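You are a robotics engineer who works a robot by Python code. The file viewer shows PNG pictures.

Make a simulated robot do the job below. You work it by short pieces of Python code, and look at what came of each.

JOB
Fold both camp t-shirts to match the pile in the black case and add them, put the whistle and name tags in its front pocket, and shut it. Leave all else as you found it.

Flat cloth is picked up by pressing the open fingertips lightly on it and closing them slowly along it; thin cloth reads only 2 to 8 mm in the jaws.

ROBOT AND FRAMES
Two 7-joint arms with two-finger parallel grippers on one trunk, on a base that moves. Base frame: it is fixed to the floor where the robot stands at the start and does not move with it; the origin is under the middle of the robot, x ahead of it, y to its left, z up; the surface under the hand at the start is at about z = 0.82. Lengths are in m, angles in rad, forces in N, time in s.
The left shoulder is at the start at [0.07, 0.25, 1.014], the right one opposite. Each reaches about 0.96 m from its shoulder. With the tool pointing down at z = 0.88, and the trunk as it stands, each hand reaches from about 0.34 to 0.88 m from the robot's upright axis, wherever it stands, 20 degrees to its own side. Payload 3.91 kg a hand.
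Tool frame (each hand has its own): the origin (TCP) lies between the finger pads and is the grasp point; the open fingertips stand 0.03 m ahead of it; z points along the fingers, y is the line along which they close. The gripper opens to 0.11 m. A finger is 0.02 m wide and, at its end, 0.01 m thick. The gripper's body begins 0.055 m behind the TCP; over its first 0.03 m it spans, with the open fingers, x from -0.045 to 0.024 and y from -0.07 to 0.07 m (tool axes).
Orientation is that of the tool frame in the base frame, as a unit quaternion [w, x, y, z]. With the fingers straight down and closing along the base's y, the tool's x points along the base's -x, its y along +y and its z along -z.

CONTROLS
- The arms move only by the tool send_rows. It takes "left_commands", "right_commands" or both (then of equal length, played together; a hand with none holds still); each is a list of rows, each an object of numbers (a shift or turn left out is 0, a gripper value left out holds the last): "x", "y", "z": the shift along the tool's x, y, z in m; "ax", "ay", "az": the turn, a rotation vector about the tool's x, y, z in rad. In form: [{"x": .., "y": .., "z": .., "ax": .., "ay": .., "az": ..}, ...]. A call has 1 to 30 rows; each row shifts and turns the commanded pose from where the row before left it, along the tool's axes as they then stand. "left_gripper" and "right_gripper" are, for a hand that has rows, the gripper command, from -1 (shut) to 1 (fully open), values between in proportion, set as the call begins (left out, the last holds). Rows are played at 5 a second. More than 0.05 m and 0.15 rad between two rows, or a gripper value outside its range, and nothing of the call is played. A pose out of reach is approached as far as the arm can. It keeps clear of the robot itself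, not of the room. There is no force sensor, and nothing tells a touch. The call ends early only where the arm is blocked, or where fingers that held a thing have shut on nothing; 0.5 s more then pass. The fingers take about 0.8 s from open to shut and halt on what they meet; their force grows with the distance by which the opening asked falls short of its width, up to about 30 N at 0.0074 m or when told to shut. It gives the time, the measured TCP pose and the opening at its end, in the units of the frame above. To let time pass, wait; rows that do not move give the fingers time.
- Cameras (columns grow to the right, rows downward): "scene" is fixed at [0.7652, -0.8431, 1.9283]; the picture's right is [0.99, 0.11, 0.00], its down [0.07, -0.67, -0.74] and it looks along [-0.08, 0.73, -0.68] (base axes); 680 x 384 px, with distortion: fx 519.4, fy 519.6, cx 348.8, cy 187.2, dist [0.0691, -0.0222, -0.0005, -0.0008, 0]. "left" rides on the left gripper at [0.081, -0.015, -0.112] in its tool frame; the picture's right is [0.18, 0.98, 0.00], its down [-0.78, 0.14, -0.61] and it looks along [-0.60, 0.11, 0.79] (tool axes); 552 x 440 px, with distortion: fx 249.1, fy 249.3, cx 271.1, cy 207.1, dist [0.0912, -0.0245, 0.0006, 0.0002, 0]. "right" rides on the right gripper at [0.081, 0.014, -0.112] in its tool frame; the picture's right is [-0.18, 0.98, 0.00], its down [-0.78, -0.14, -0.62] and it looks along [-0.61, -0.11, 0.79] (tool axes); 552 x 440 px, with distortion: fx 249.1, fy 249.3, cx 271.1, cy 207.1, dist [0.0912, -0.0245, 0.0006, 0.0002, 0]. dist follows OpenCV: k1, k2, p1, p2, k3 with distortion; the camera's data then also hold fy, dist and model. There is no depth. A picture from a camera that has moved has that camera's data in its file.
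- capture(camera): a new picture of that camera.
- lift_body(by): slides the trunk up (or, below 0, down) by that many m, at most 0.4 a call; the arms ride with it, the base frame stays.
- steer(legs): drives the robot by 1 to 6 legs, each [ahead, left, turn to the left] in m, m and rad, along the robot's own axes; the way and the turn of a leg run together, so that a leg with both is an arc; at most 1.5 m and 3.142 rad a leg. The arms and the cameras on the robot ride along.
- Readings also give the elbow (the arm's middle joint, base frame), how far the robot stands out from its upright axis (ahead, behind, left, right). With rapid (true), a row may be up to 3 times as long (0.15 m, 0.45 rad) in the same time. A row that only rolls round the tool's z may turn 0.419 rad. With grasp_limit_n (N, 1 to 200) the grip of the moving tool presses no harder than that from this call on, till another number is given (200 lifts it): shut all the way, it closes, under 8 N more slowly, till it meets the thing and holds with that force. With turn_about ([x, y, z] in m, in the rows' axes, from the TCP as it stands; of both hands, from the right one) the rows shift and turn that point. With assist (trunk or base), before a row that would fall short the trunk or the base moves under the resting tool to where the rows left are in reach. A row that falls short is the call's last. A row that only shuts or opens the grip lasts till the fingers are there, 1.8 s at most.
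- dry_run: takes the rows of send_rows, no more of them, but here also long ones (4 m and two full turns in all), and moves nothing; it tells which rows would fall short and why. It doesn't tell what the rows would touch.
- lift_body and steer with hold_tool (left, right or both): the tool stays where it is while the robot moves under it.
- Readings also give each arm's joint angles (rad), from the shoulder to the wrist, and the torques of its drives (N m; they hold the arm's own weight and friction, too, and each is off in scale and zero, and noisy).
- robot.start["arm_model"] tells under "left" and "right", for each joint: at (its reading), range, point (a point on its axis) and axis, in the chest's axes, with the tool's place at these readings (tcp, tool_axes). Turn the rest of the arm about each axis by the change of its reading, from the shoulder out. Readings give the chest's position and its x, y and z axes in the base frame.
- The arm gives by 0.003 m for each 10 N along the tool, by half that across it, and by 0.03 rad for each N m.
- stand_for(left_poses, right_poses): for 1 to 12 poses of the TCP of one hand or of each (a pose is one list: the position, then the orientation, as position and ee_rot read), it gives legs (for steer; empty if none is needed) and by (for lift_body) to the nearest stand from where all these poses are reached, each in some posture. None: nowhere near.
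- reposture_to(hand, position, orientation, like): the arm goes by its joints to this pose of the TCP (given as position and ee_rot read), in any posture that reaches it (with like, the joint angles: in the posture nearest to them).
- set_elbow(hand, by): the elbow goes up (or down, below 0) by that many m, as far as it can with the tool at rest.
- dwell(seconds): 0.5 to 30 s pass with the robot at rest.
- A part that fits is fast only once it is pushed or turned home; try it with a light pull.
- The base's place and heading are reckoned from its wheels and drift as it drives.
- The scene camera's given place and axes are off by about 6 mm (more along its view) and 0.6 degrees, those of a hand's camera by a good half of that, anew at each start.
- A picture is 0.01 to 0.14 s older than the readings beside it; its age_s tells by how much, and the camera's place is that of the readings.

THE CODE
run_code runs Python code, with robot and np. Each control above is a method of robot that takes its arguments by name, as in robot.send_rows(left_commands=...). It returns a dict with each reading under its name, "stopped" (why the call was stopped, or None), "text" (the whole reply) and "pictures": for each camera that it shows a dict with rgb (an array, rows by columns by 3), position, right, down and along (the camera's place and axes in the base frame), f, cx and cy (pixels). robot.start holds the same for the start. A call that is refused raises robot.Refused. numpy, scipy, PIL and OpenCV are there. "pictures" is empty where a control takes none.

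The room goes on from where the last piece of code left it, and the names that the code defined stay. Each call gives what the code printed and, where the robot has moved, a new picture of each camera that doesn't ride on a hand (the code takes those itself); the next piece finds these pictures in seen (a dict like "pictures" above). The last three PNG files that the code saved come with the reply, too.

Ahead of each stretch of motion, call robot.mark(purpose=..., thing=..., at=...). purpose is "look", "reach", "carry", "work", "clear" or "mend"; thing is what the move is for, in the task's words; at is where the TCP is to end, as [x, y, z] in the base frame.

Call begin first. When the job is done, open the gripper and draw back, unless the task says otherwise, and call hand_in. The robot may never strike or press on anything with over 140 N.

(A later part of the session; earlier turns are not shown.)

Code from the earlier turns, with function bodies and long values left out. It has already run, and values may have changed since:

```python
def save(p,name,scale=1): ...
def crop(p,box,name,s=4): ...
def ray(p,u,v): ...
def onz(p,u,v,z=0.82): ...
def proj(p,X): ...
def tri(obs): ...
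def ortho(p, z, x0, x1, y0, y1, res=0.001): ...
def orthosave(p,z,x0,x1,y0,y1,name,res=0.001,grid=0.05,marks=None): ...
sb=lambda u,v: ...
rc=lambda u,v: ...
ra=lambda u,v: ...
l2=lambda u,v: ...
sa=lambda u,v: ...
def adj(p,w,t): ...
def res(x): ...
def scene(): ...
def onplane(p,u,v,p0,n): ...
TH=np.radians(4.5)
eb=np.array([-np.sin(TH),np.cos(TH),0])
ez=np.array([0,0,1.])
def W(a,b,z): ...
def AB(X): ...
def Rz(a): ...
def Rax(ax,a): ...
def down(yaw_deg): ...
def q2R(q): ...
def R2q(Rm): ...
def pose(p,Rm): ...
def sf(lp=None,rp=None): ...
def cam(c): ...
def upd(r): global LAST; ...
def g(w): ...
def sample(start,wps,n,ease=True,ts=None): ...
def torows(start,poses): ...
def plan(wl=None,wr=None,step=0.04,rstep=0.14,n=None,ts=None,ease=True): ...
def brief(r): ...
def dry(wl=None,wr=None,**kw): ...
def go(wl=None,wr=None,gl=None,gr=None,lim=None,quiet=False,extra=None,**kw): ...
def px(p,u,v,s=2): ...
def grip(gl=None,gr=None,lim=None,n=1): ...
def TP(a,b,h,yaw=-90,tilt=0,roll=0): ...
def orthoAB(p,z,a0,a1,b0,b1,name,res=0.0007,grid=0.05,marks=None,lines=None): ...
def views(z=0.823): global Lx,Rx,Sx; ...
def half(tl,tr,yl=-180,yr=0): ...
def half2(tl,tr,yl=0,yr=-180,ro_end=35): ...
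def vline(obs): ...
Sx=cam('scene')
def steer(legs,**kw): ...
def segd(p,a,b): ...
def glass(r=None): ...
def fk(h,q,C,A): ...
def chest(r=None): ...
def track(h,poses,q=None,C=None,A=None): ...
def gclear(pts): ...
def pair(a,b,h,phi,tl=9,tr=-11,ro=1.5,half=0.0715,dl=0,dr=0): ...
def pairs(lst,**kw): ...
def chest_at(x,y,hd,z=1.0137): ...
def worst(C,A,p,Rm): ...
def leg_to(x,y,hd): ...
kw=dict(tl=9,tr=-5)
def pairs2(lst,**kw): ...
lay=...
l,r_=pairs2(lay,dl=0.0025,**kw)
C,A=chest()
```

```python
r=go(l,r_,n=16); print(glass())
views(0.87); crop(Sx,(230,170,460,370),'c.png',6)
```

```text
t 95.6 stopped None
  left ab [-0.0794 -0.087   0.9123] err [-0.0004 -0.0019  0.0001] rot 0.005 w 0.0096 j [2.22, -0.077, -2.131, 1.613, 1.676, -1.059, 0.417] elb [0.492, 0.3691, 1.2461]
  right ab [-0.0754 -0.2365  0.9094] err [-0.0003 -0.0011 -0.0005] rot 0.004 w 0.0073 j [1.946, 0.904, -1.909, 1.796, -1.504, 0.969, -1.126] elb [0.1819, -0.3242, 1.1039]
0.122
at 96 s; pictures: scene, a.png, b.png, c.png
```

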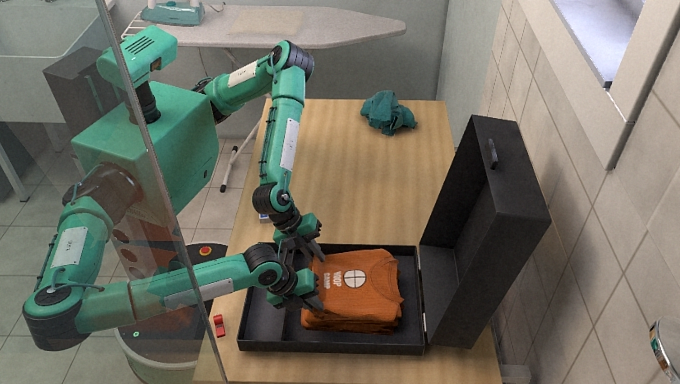

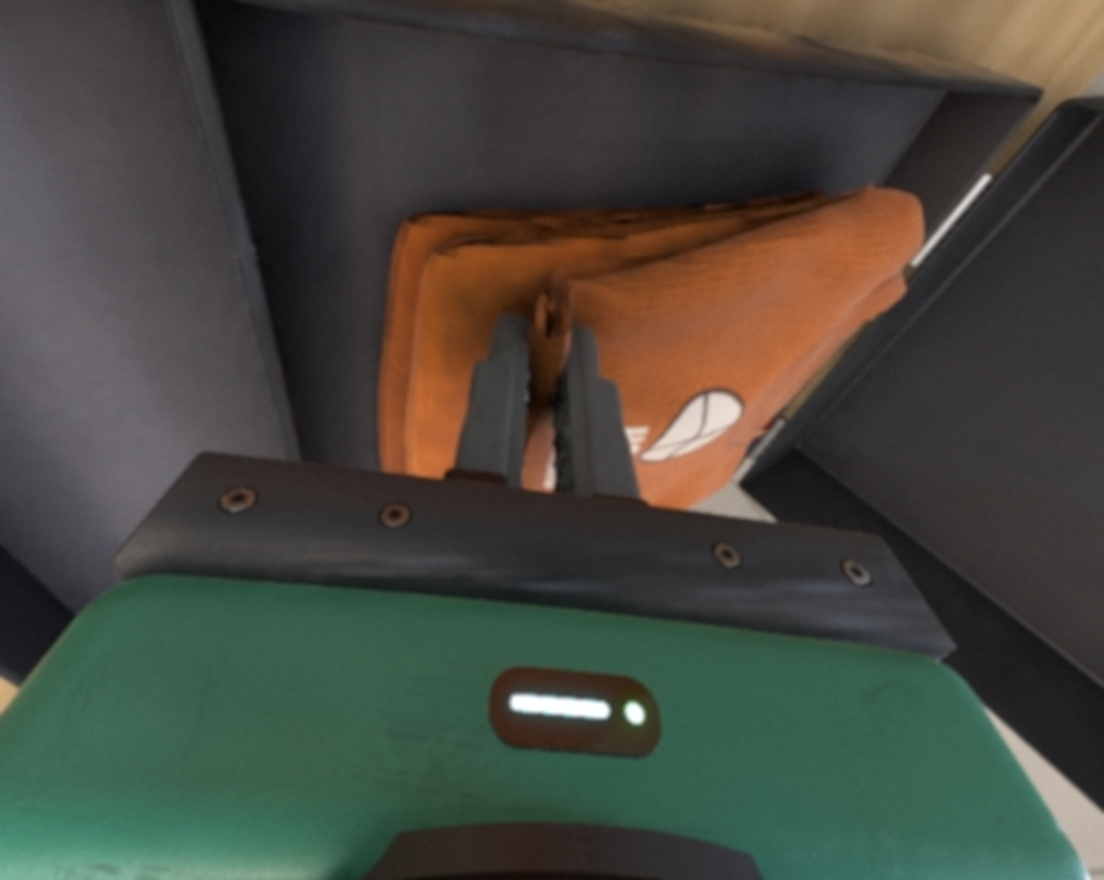

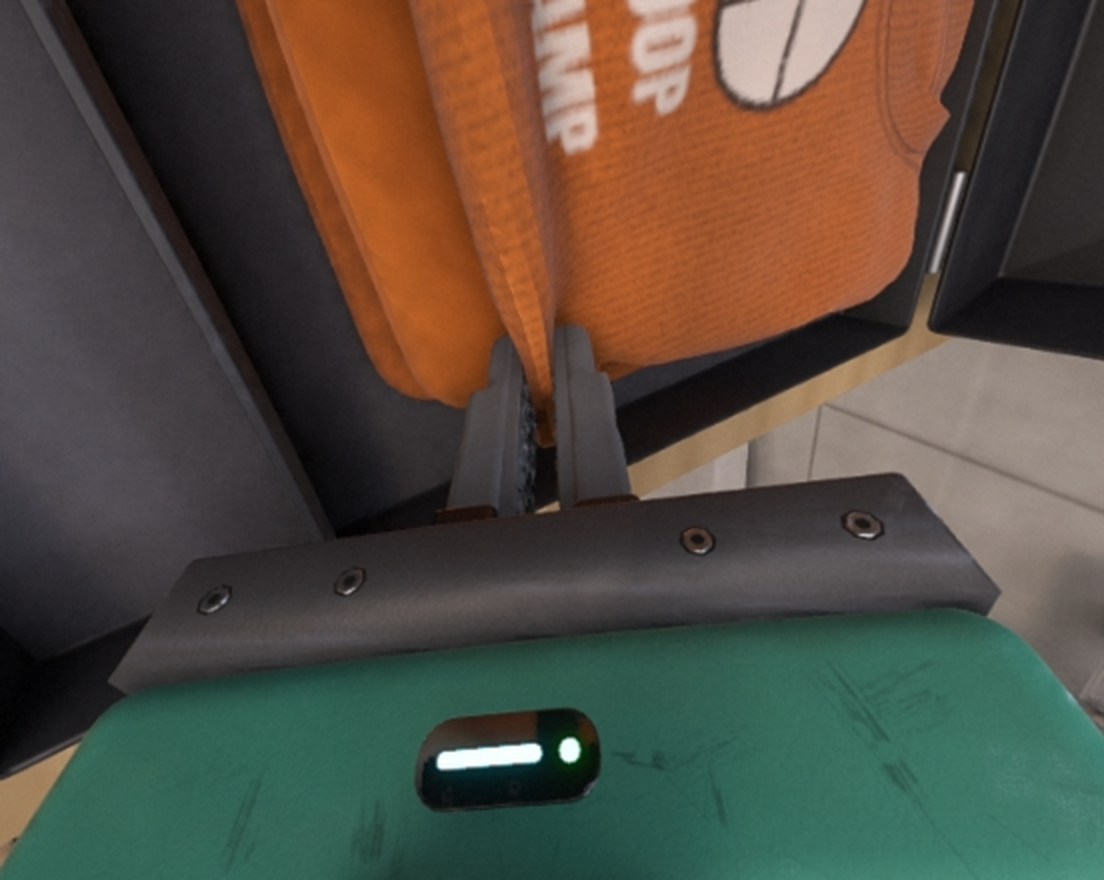

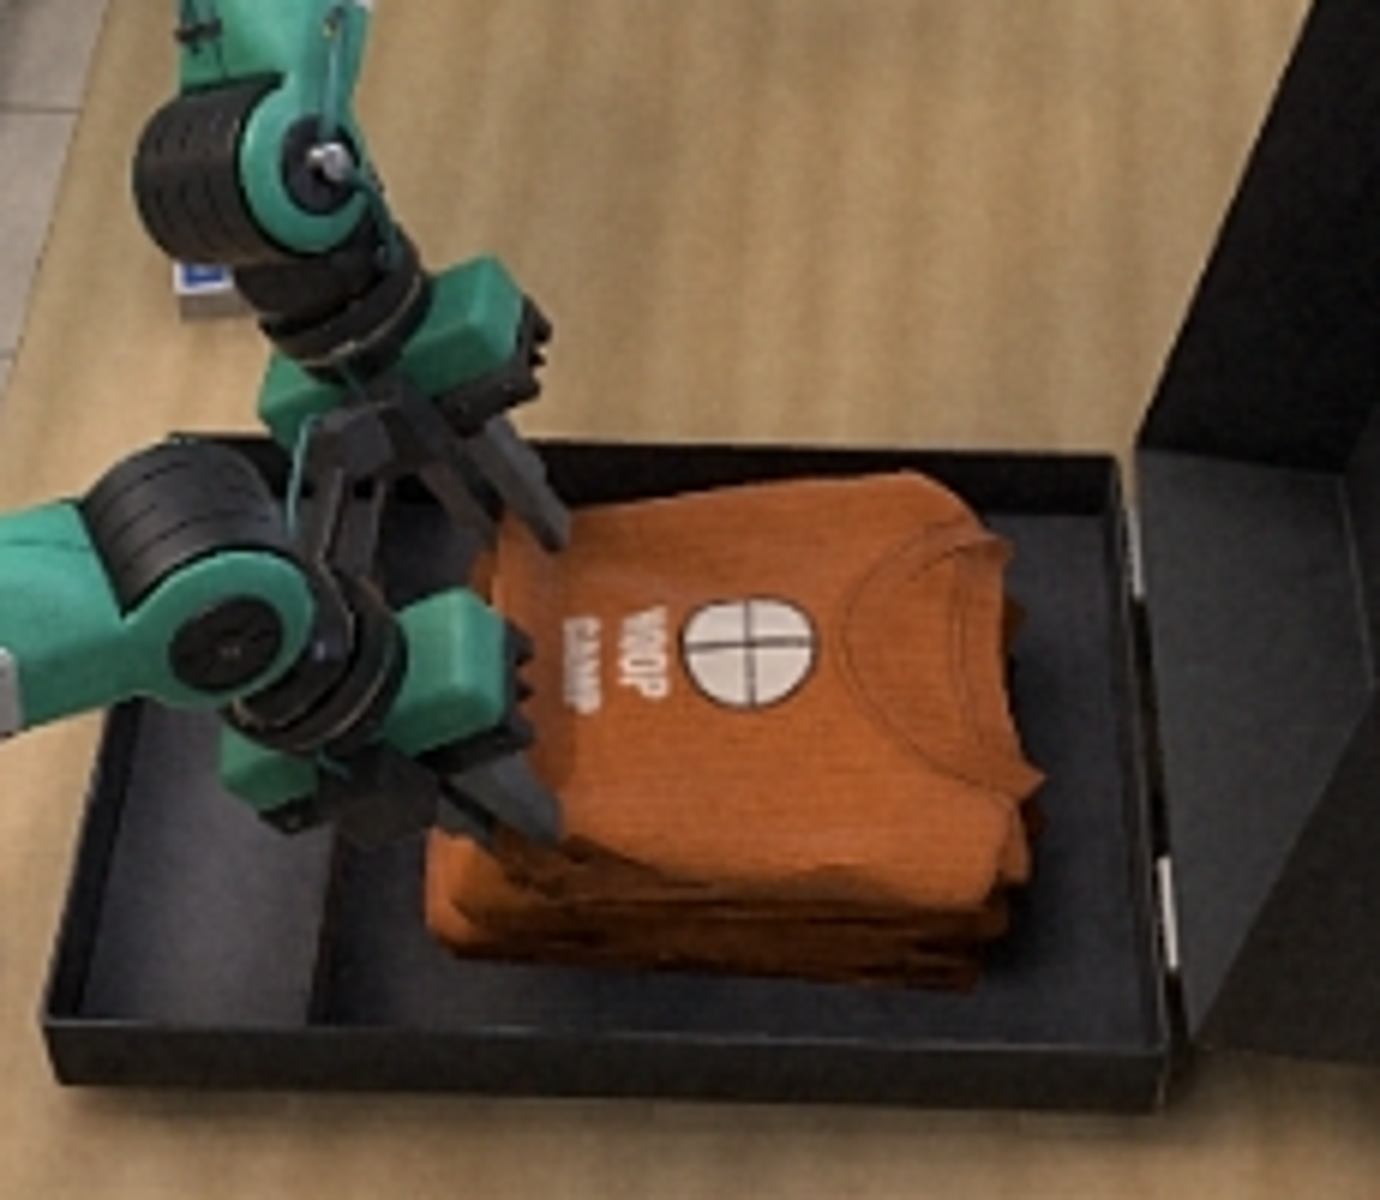

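```python
l,r_=pairs2([(-0.064,-0.162,0.055,91.5,-31)],dl=0.002,**kw)
r=go(l,r_,n=3)
l,r_=pairs2([(-0.066,-0.162,0.058,91.5,-31),(-0.085,-0.162,0.072,91.5,-30),(-0.11,-0.158,0.115,91.5,-24),(-0.10,-0.14,0.19,91.5,-10)],dl=0.002,**kw)
C,A=chest(); print([round(float(worst(C,A,*p)),3) for p in r_])
robot.mark(purpose='clear',thing='folded camp t-shirt',at=list(l[-1][0]))
r=go(l,r_,gl=0.03,gr=0.03,n=11,ts=np.array([1.3,2.2,3.1,4.2]),ease=False); print(glass())
views(0.87); crop(Sx,(230,170,460,370),'c.png',6)
```

```text
t 96.6 stopped None
  left ab [-0.0824 -0.0885  0.9035] err [-0.001  -0.0024  0.0011] rot 0.005 w 0.0096 j [2.215, -0.096, -2.145, 1.618, 1.648, -1.054, 0.454] elb [0.4898, 0.362, 1.2439]
  right ab [-0.0783 -0.2376  0.9024] err [-0.0007 -0.0012  0.0018] rot 0.008 w 0.0076 j [1.934, 0.922, -1.913, 1.817, -1.539, 0.937, -1.11] elb [0.1771, -0.3269, 1.099]
[0.121, 0.127, 0.134, 0.132]
t 100.7 stopped None
  left ab [-0.1068 -0.0636  1.0409] err [ 0.0003  0.0004 -0.0003] rot 0.007 w 0.0297 j [2.25, 0.094, -1.869, 1.491, 2.07, -1.314, 0.119] elb [0.505, 0.4339, 1.2609]
  right ab [-0.1023 -0.2141  1.0389] err [ 0.0009  0.0002 -0.0005] rot 0.005 w 0.0294 j [2.138, 0.745, -1.838, 1.581, -1.143, 1.496, -1.196] elb [0.211, -0.2862, 1.1739]
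0.137
at 101 s; pictures: scene, a.png, b.png, c.png
```

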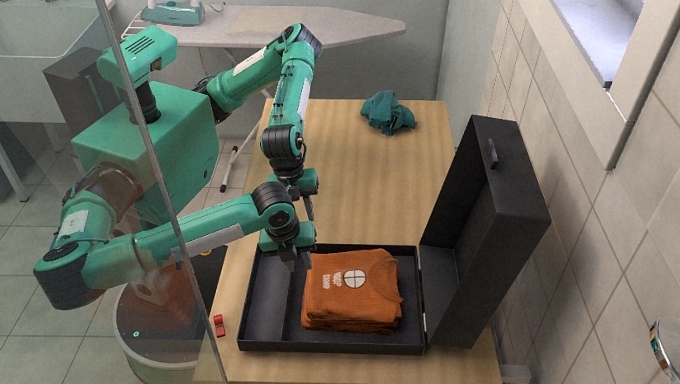

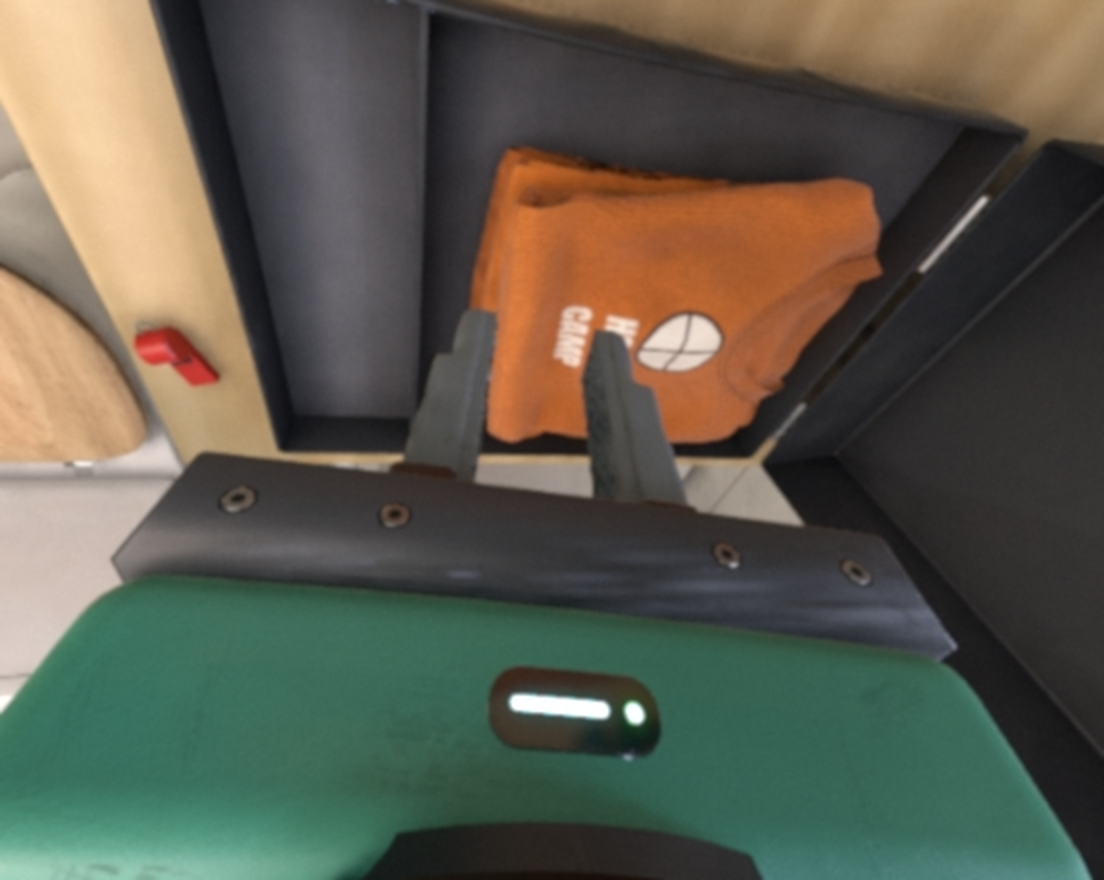

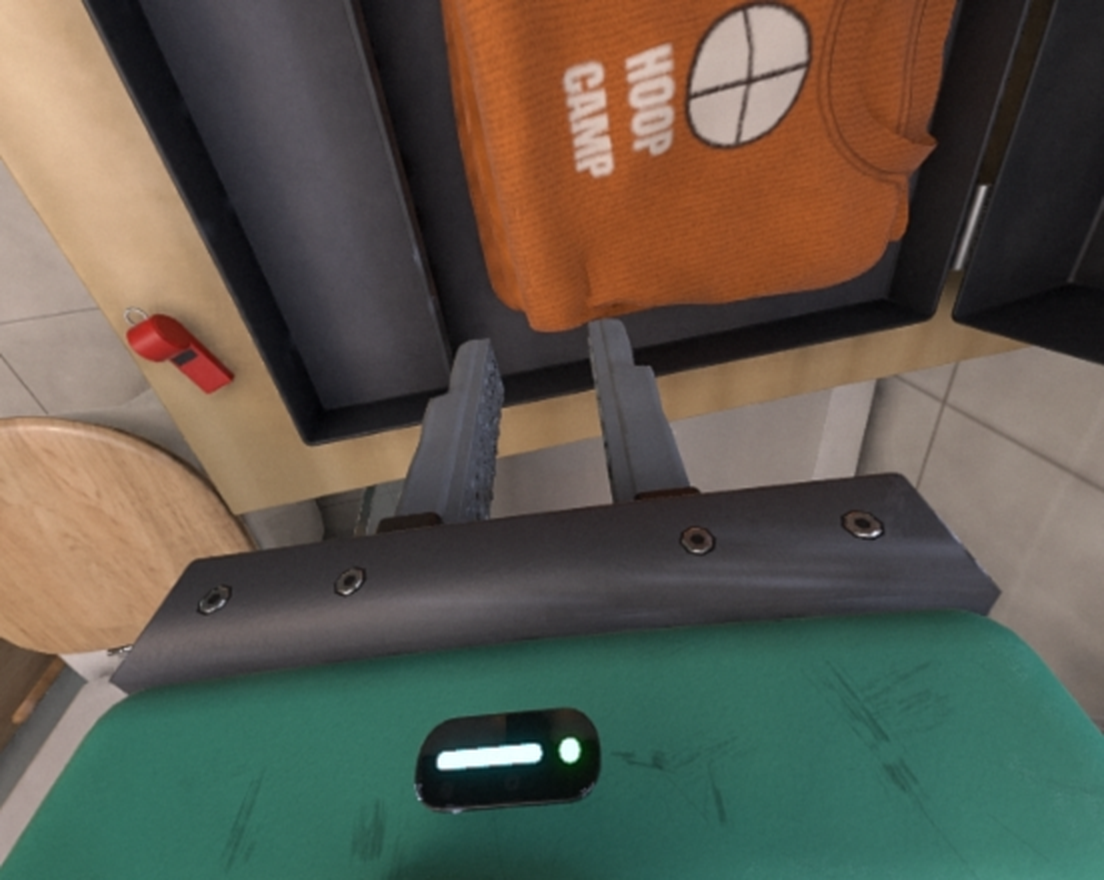

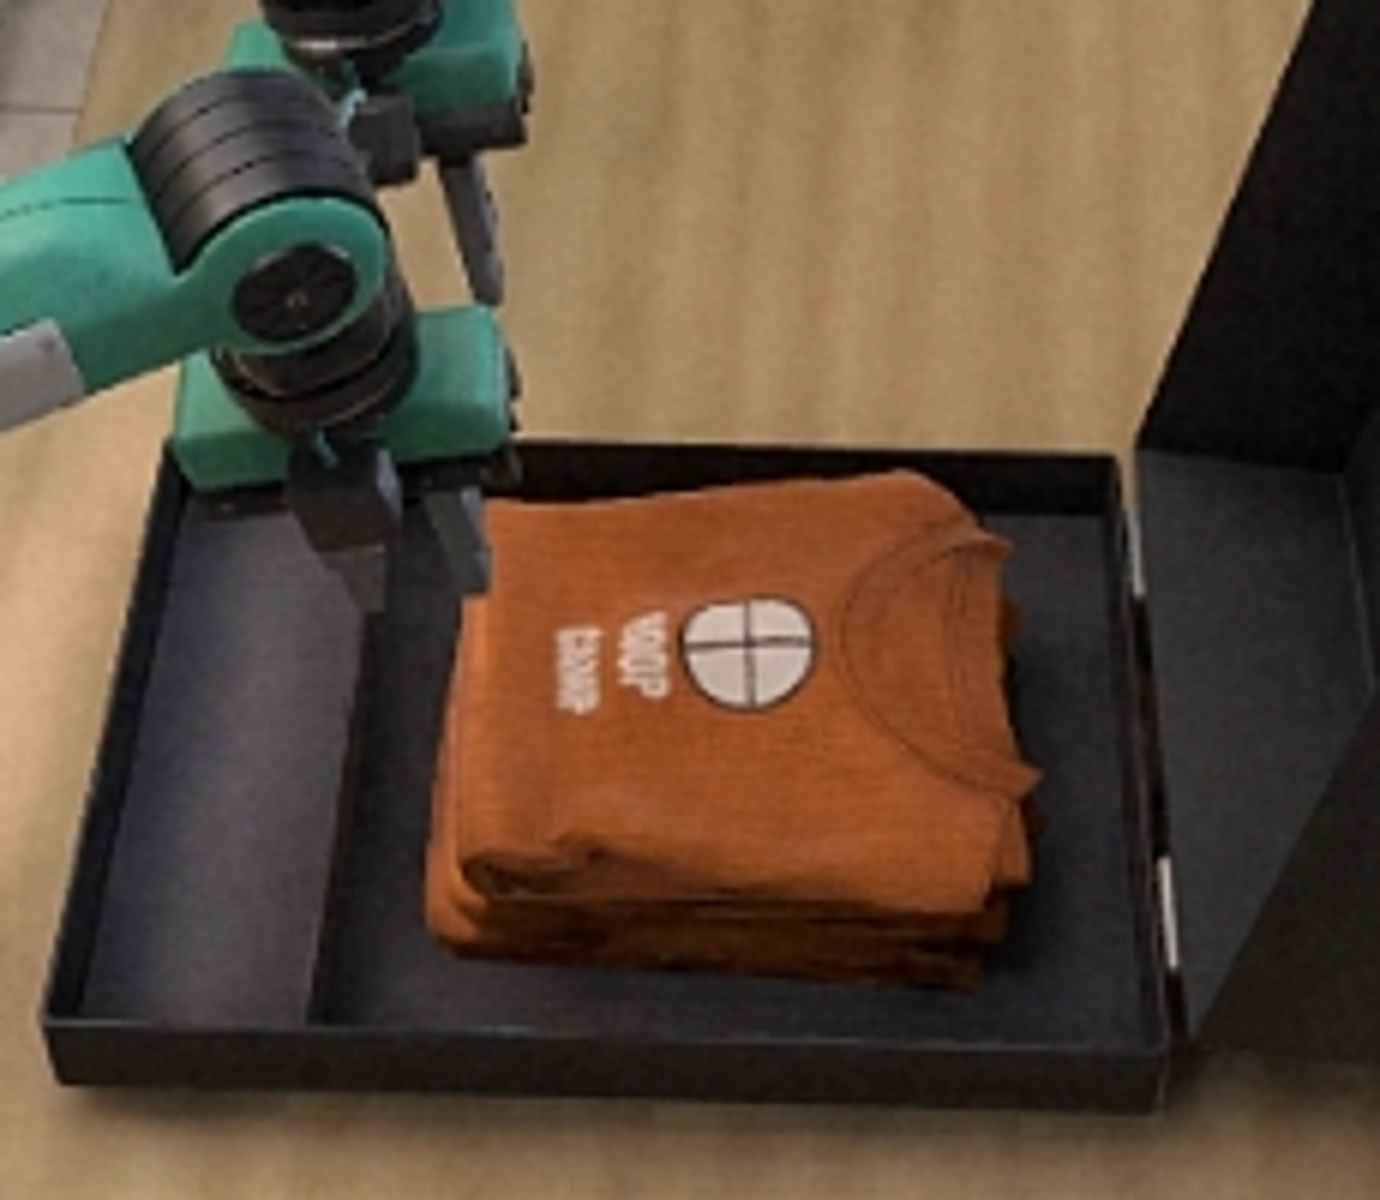

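```python
print('logo',AB(tri([px(Rx,748,75),px(Lx,681,342)])[0]),'whistle mouth',AB(tri([px(Rx,211,392),px(Lx,191,385)])[0]),AB(tri([px(Rx,232,378),px(Lx,219,380)])[0]))
Lw,Rw=Lx,Rx
lg=leg_to(0.06,0.40,TH); print(lg)
robot.mark(purpose='look',thing='second camp t-shirt',at=[0.63,0.37,1.04])
r=steer([lg]); print(glass())
views(0.83)
```

```text
logo [ 0.0275 -0.1542  0.8921] whistle mouth [-0.3031 -0.2781  0.8273] [-0.2842 -0.27    0.8297]
[-0.0034548639197823526, 0.10077331359572189, 0.39753981633974483]
t 102.7 stopped None
  left ab [-0.0108  0.2475  1.0412] err [0. 0. 0.] rot 0.000 w 0.0297 j [2.257, 0.093, -1.881, 1.489, 2.08, -1.304, 0.122] elb [0.4261, 0.6981, 1.264]
  right ab [0.0507 0.1105 1.0386] err [0. 0. 0.] rot 0.000 w 0.0294 j [2.136, 0.745, -1.84, 1.583, -1.143, 1.494, -1.196] elb [0.4329, -0.0791, 1.1751]
[0.0618, 0.4065, 0.078]
0.247
at 103 s; pictures: scene, c.png, a.png, b.png
```

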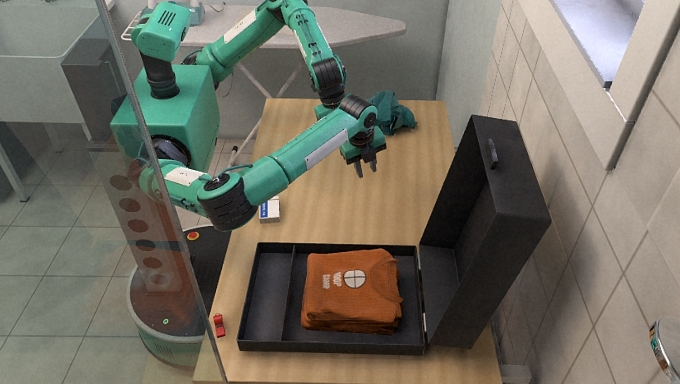

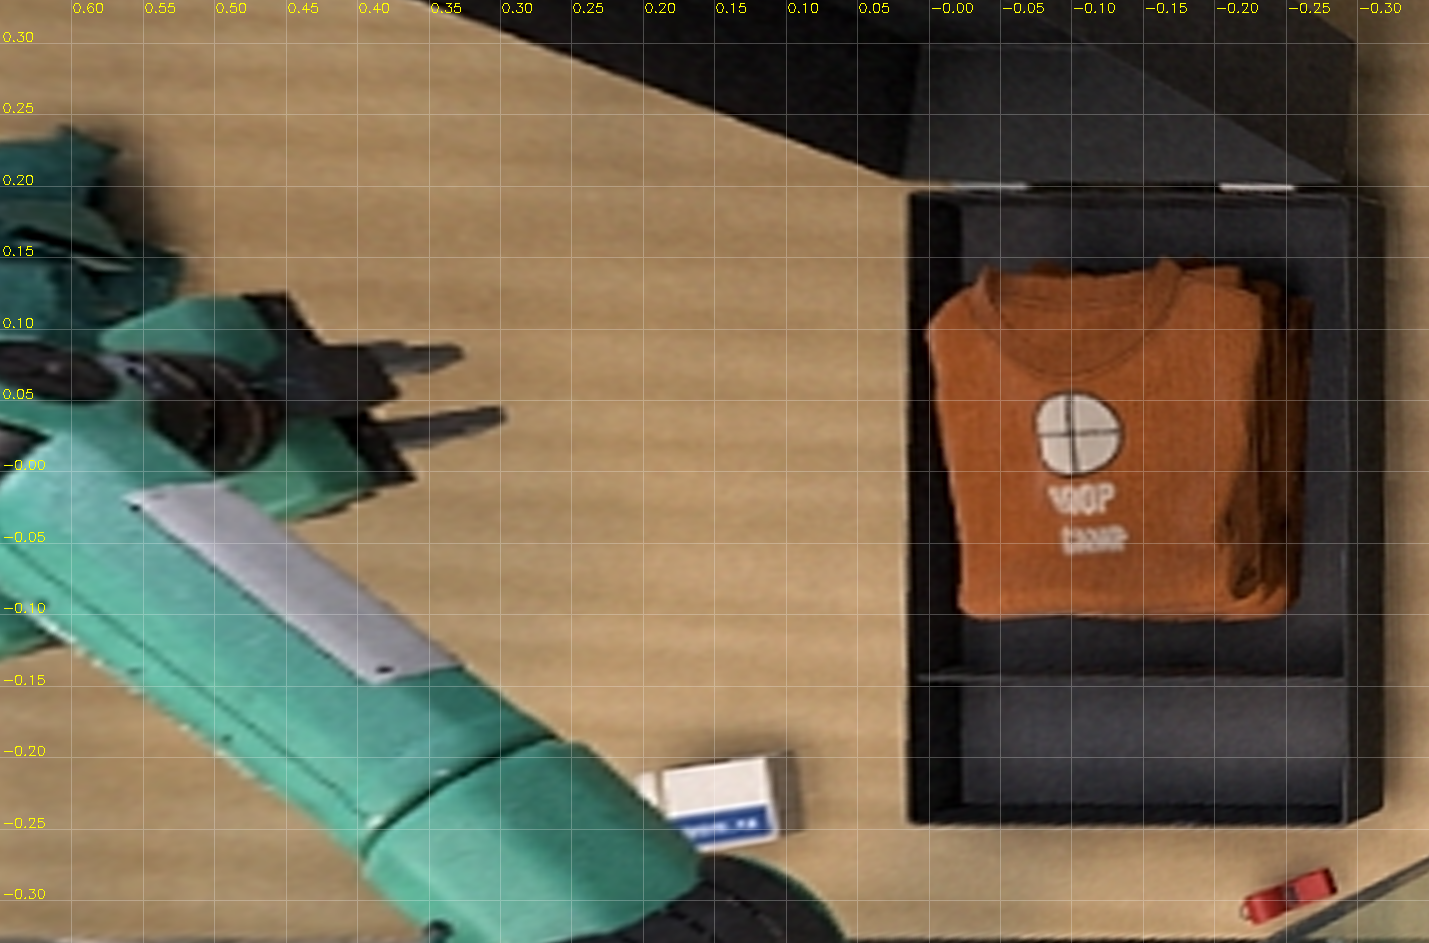

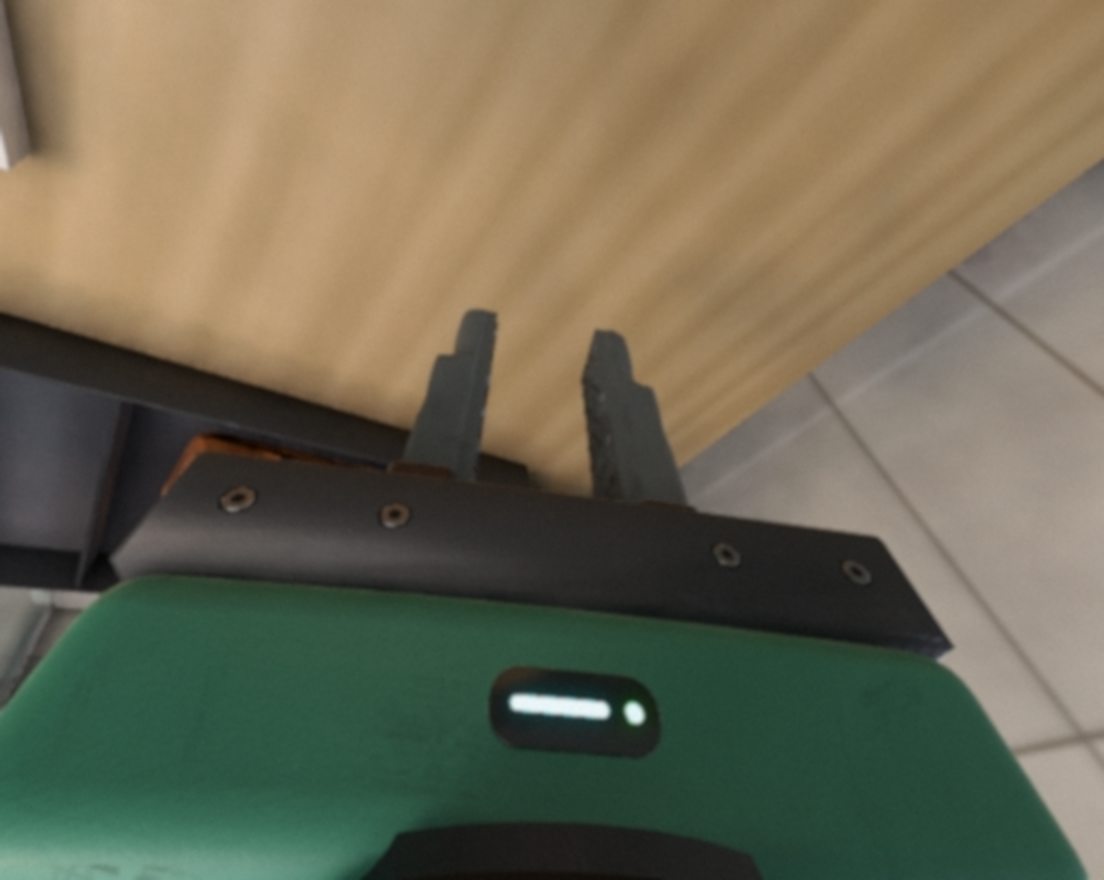

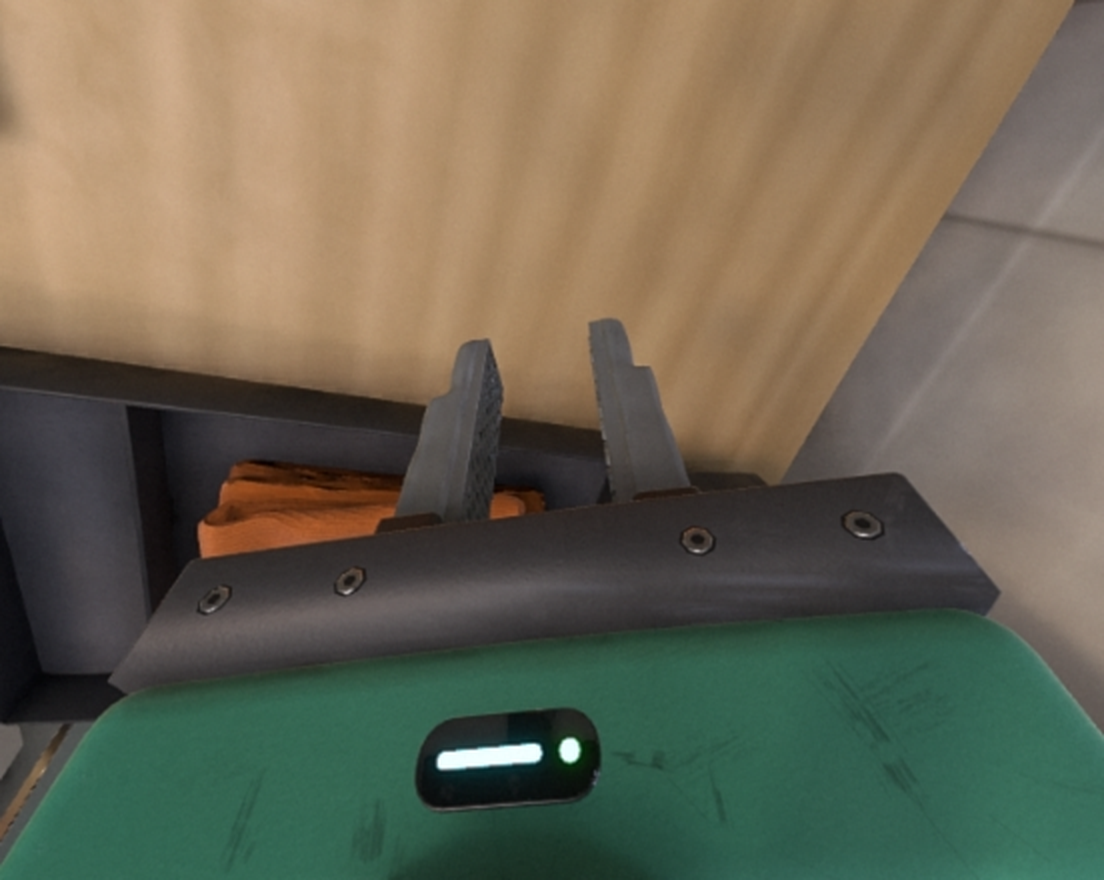

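```python
CAMT={'left':(np.array([0.081,-0.015,-0.112]),np.array([[0.18,0.98,0],[-0.78,0.14,-0.61],[-0.60,0.11,0.79]])),'right':(np.array([0.081,0.014,-0.112]),np.array([[-0.18,0.98,0],[-0.78,-0.14,-0.62],[-0.61,-0.11,0.79]]))}
def lookat(h,cpos,target,row=105):
    t,M=CAMT[h]; v=M[2]+M[1]*(row-207)/249; v/=np.linalg.norm(v)
    d=np.array(target)-cpos; d/=np.linalg.norm(d)
    side=np.cross(ez,d); side/=np.linalg.norm(side)   # tool y stays level, camera underneath/behind
    y=np.array([0,1.,0]); y=y-v*(v@y); y/=np.linalg.norm(y)
    Rm=np.c_[d,side,np.cross(d,side)]@np.c_[v,y,np.cross(v,y)].T
    return (cpos-Rm@t,Rm)
pr=lookat('right',W(-0.02,0.44,1.04),W(0.13,0.64,0.86))
pl=lookat('left',W(0.13,0.90,1.10),W(0.14,0.69,0.86))
for p in(pl,pr): print(AB(p[0]),AB(p[0]+0.03*p[1][:,2]),p[1][:,2],p[1][:,0])
wl=[TP(0.04,0.55,0.24,-80,0,-15),pl]; wr=[TP(0.03,0.33,0.19,-10,-10,10),pr]
dry(wl,wr)
```

```text
[0.1445 0.7781 1.0347] [0.1437 0.7649 1.0078] [ 0.0085 -0.442  -0.897 ] [-0.1003  0.8921 -0.4405]
[0.0664 0.5423 1.0029] [0.0765 0.5581 0.9795] [ 0.2947  0.5523 -0.7798] [-0.4067 -0.6659 -0.6254]
19 rows: every row is in reach
at 103 s; pictures: scene
```

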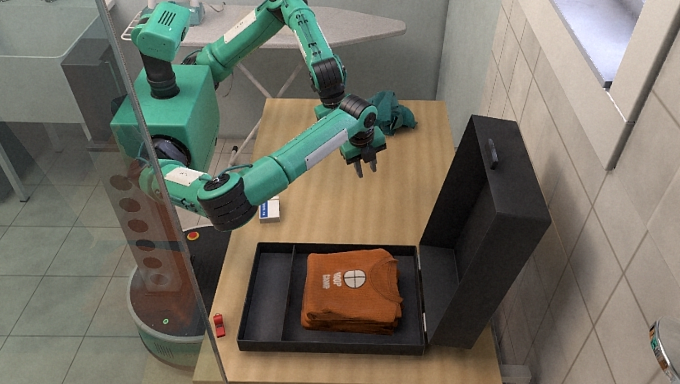

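```python
robot.mark(purpose='look',thing='second camp t-shirt',at=list(pl[0]))
r=go(wl,wr,gl=0.09,gr=0.09)
Lx,Rx,Sx=cam('left'),cam('right'),cam('scene')
crop(Lx,(0,0,552,290),'a.png',3); crop(Rx,(0,0,552,290),'b.png',3); crop(Rx,(150,0,400,220),'c.png',6)
```

```text
t 107.7 stopped None
  left ab [0.1445 0.7761 1.0339] err [ 0.0002 -0.0021 -0.0008] rot 0.004 w 0.0898 j [1.953, 0.749, -1.805, 0.777, 2.215, -1.778, -1.428] elb [0.3812, 0.9351, 1.1249]
  right ab [0.0656 0.541  1.0024] err [-0.0007 -0.0014 -0.0005] rot 0.003 w 0.0904 j [1.862, 0.045, -1.602, 1.346, -1.513, 0.974, -2.733] elb [0.535, 0.188, 1.1299]
at 108 s; pictures: scene, a.png, b.png, c.png
```

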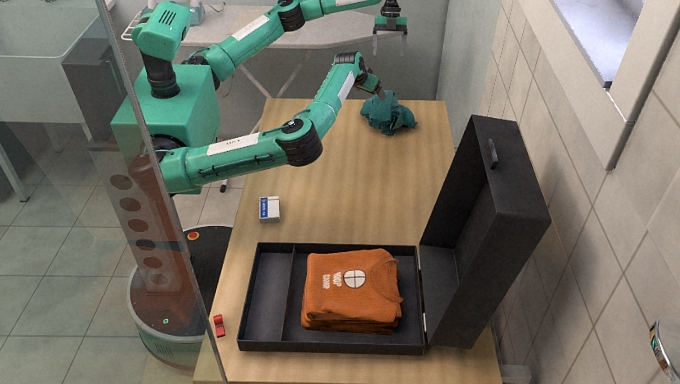

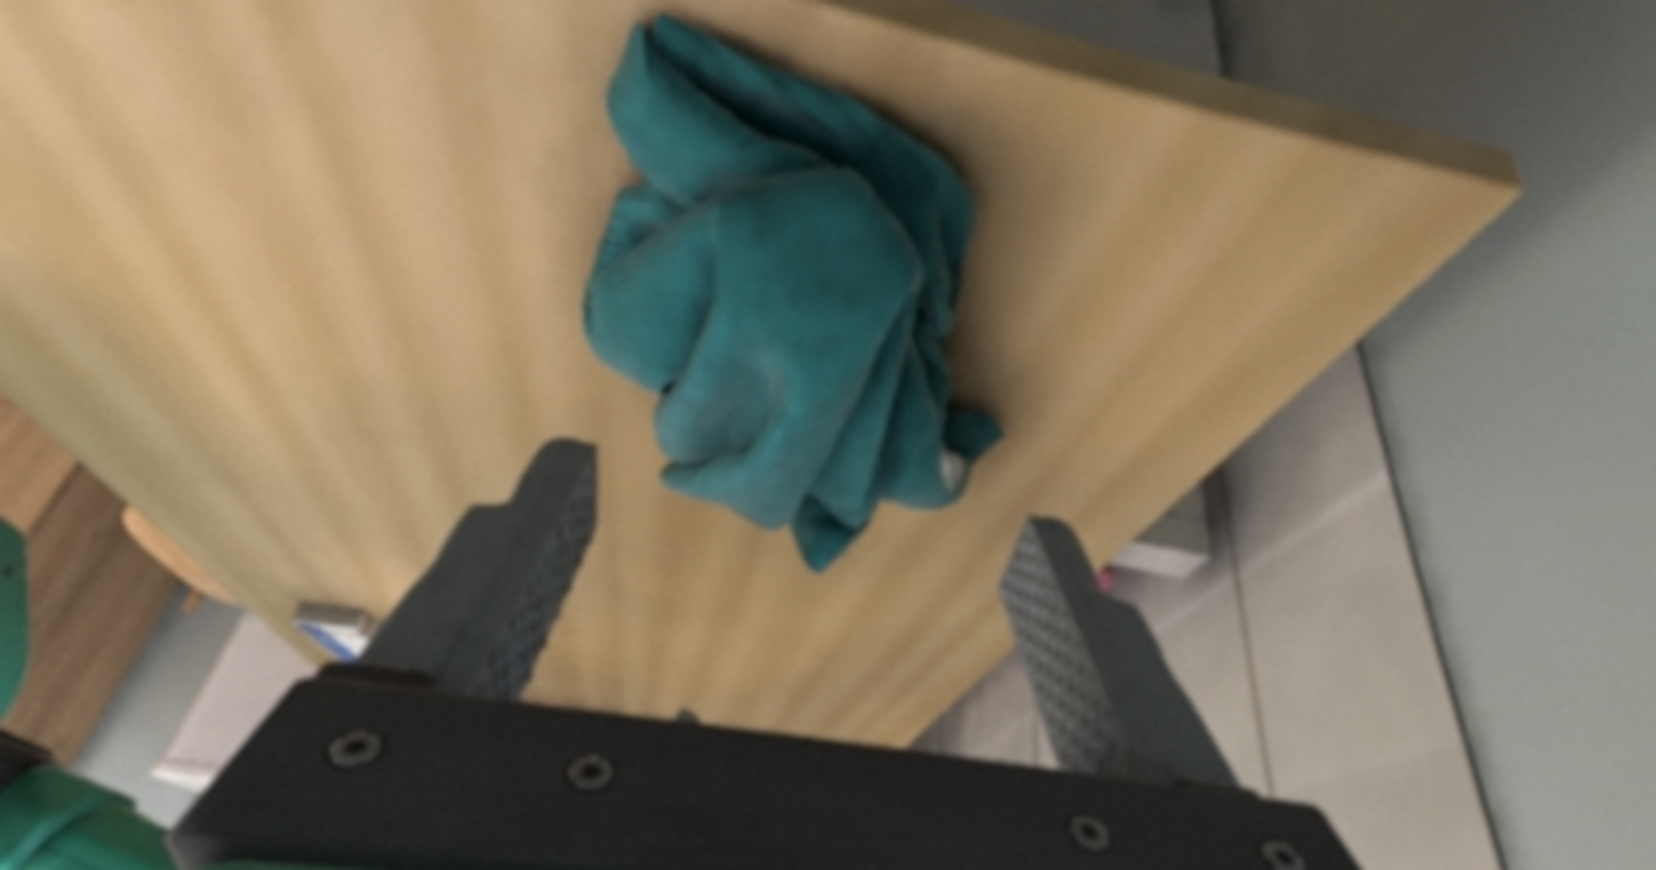

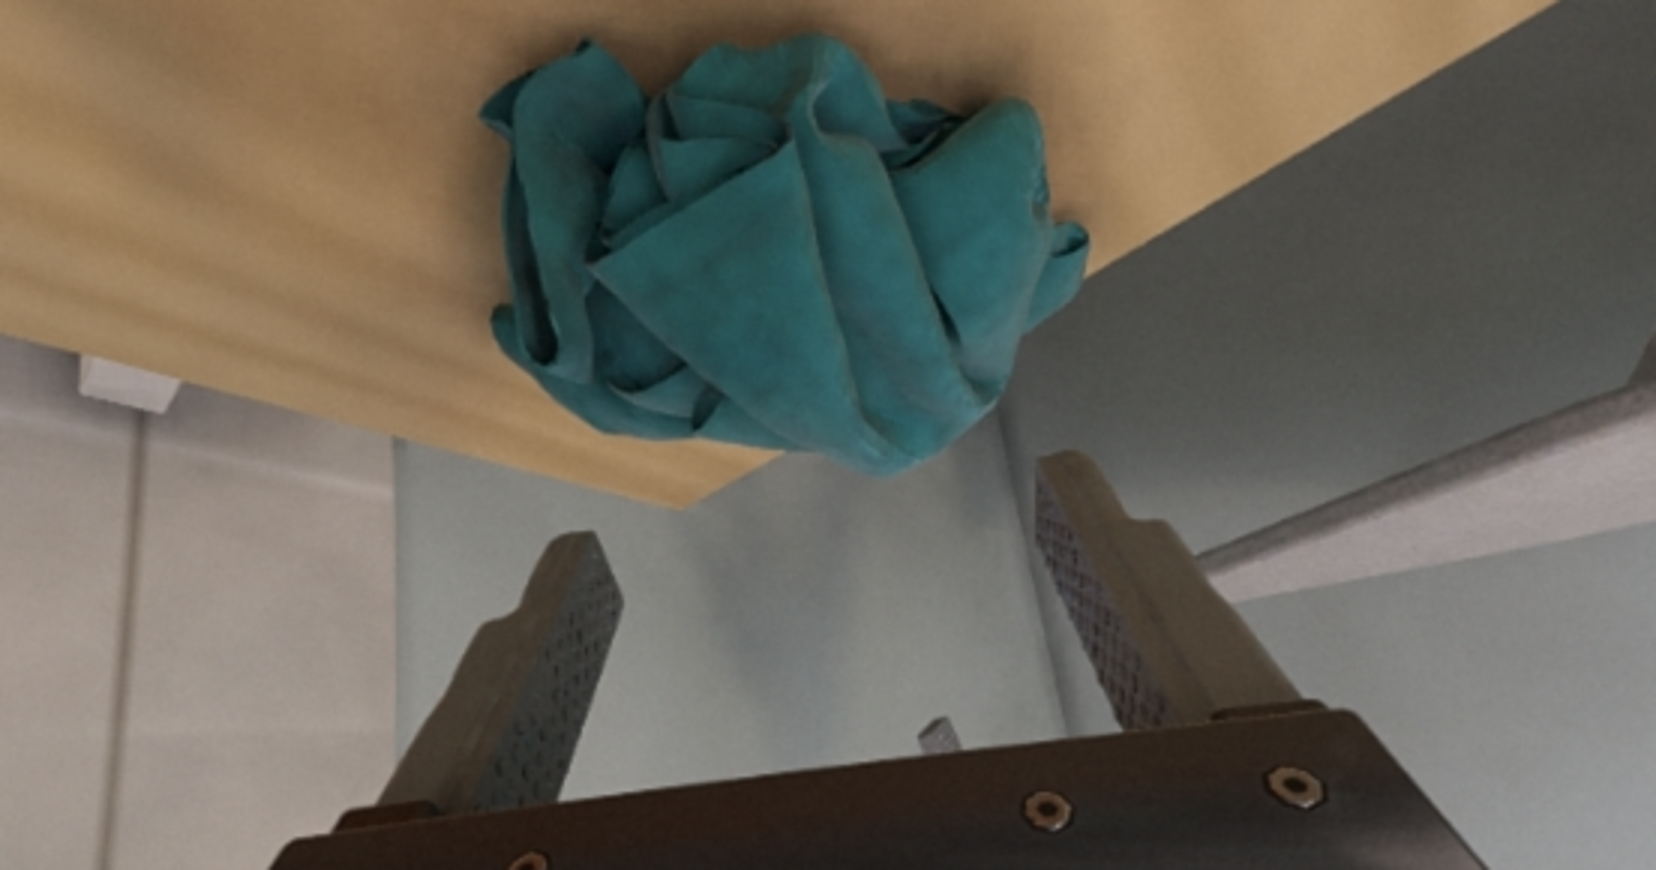

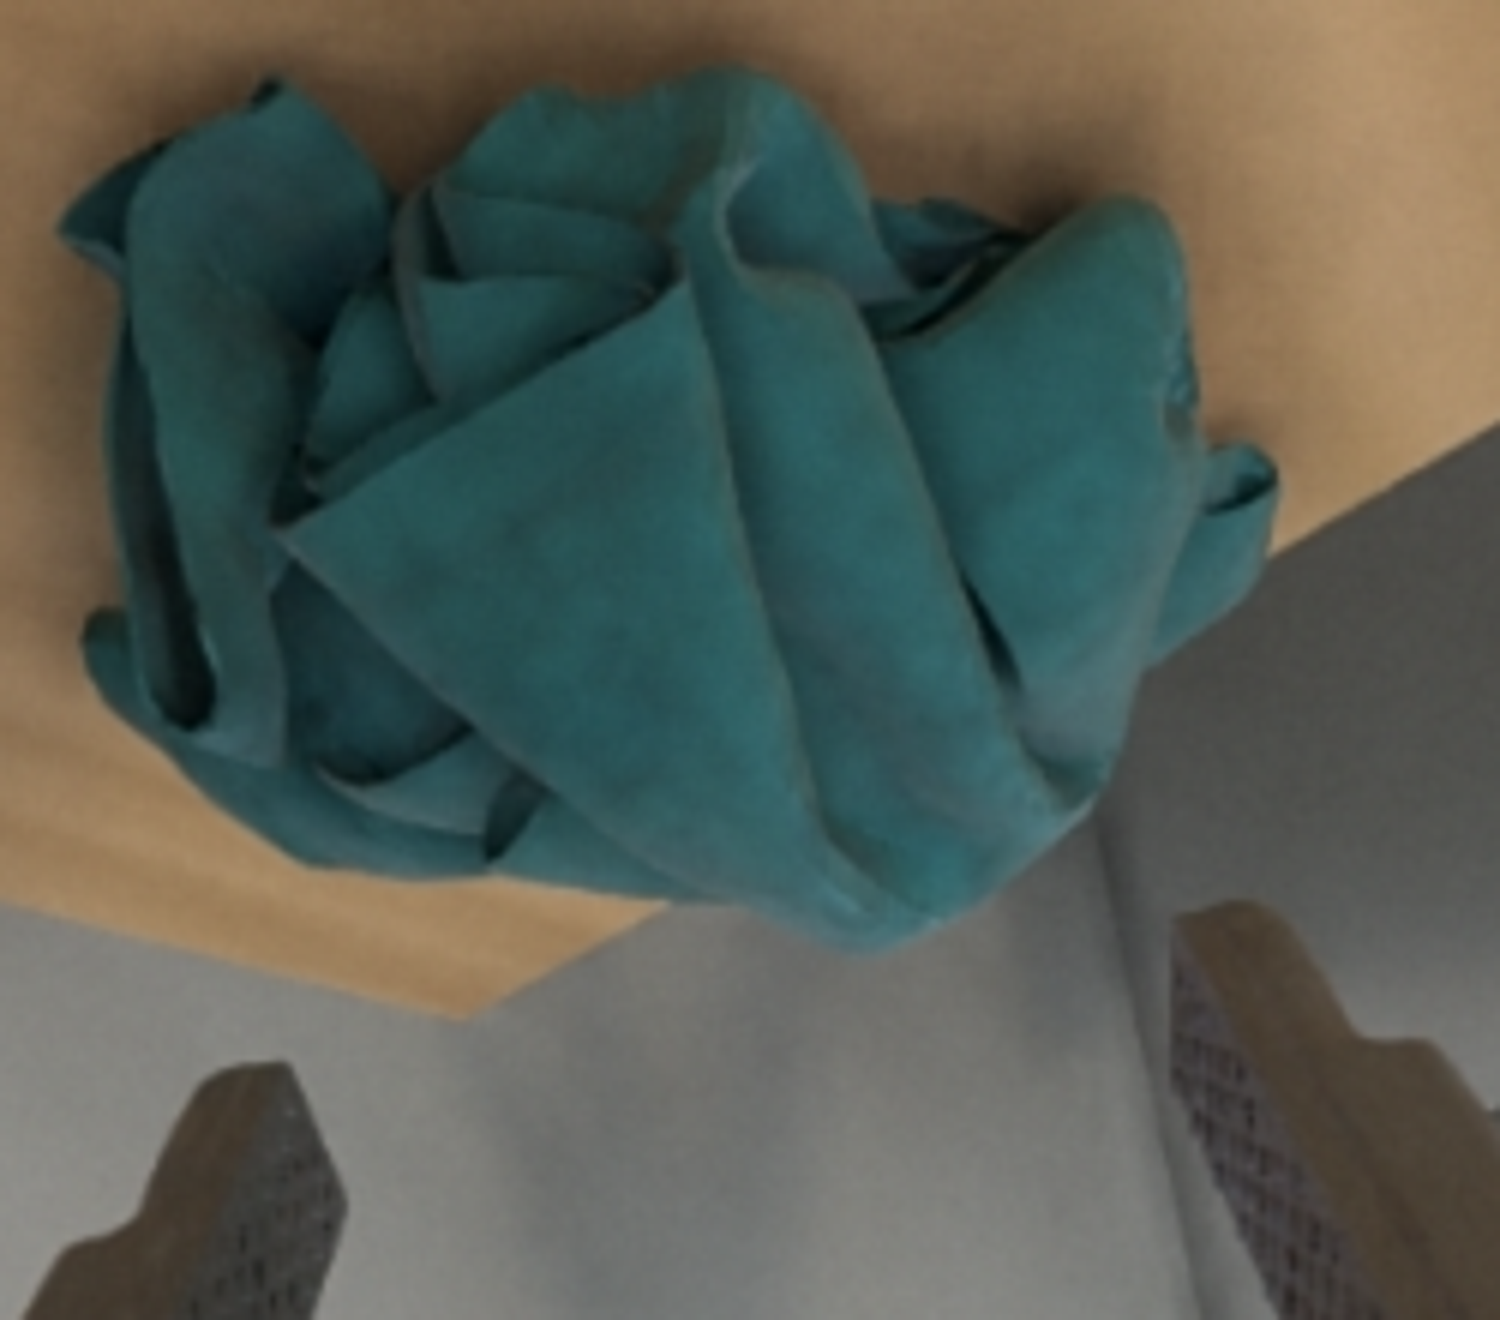

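```python
crop(Lx,(280,115,350,190),'a.png',14)
for z in(0.83,0.85,0.87): print(AB(onz(Lx,317,156,z)))
print('apex',tri([(Rx,197,88),(Lx,257,175)]), AB(tri([(Rx,197,88),(Lx,257,175)])[0]))
print('corner',tri([(Rx,160,37),(Lx,273,190)]), AB(tri([(Rx,160,37),(Lx,273,190)])[0]))
```

```text
[0.2349 0.5768 0.83  ]
[0.2271 0.6008 0.85  ]
[0.2193 0.6247 0.87  ]
apex (array([0.7629, 0.6711, 0.8737]), [0.0, 0.0]) [0.1427 0.5526 0.8737]
corner (array([0.7819, 0.6356, 0.858 ]), [0.0232, 0.0232]) [0.1588 0.5157 0.858 ]
at 108 s; pictures: a.png
```

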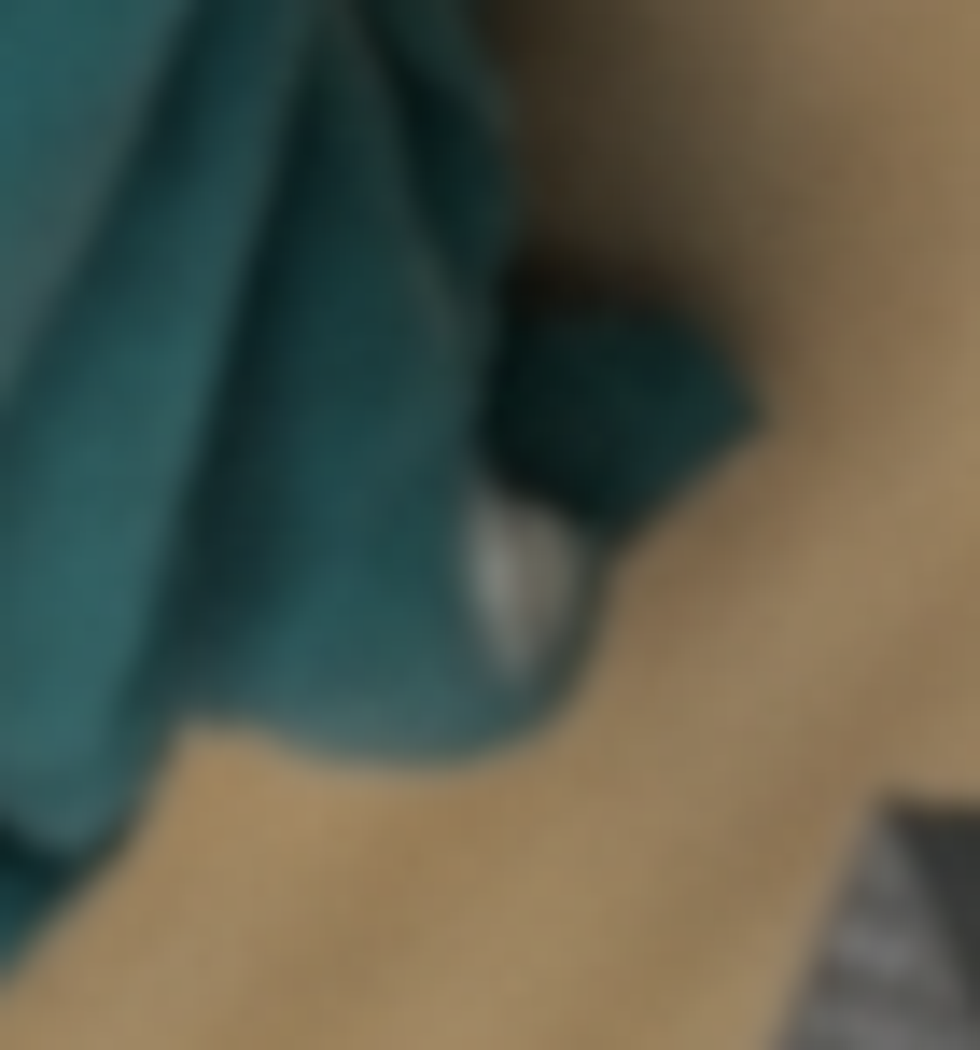

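```python
for cp in[(0.335,0.66,1.0),(0.32,0.67,1.03),(0.31,0.68,1.06)]:
    pl=lookat('left',W(*cp),W(0.225,0.605,0.85),row=70); print(cp,AB(pl[0]+0.03*pl[1][:,2]),pl[1][:,2]); dry([pl],None)
```

```text
(0.335, 0.66, 1.0) [0.2124 0.5869 0.919 ] [-0.4521 -0.2389 -0.8594]
10 rows: left hand would fall short: row 5, 6, 7, 8, 9, 10 (row 5: joint 6 at its end (1 is at the shoulder); short by 0.008 m and 0.035 rad; no clear posture reaches the last pose from here; it does with the base 0.2 m ahead and 0.0 to the left; with assist the robot looks for a place from which the rows are in reach)
(0.32, 0.67, 1.03) [0.2171 0.5868 0.9328] [-0.334  -0.2326 -0.9134]
9 rows: left hand would fall short: row 6, 7, 8, 9 (row 6: joint 6 at its end (1 is at the shoulder); short by 0.025 m and 0.122 rad; no clear posture reaches the last pose from here; it does with the base 0.1 m ahead and 0.0 to the left; it does with the tool turned by [-0.035, -0.506, 0.14] rad about the base axes; with assist the robot looks for a place from which the rows are in reach)
(0.31, 0.68, 1.06) [0.2238 0.5898 0.9534] [-0.2553 -0.2225 -0.9409]
8 rows: left hand would fall short: row 6, 7, 8 (row 6: joint 6 at its end (1 is at the shoulder); short by 0.027 m and 0.122 rad; no clear posture reaches the last pose from here; it does with the base 0.1 m ahead and 0.0 to the left; it does with the tool turned by [0.017, -0.506, 0.122] rad about the base axes; with assist the robot looks for a place from which the rows are in reach)
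at 108 s; pictures: scene
```

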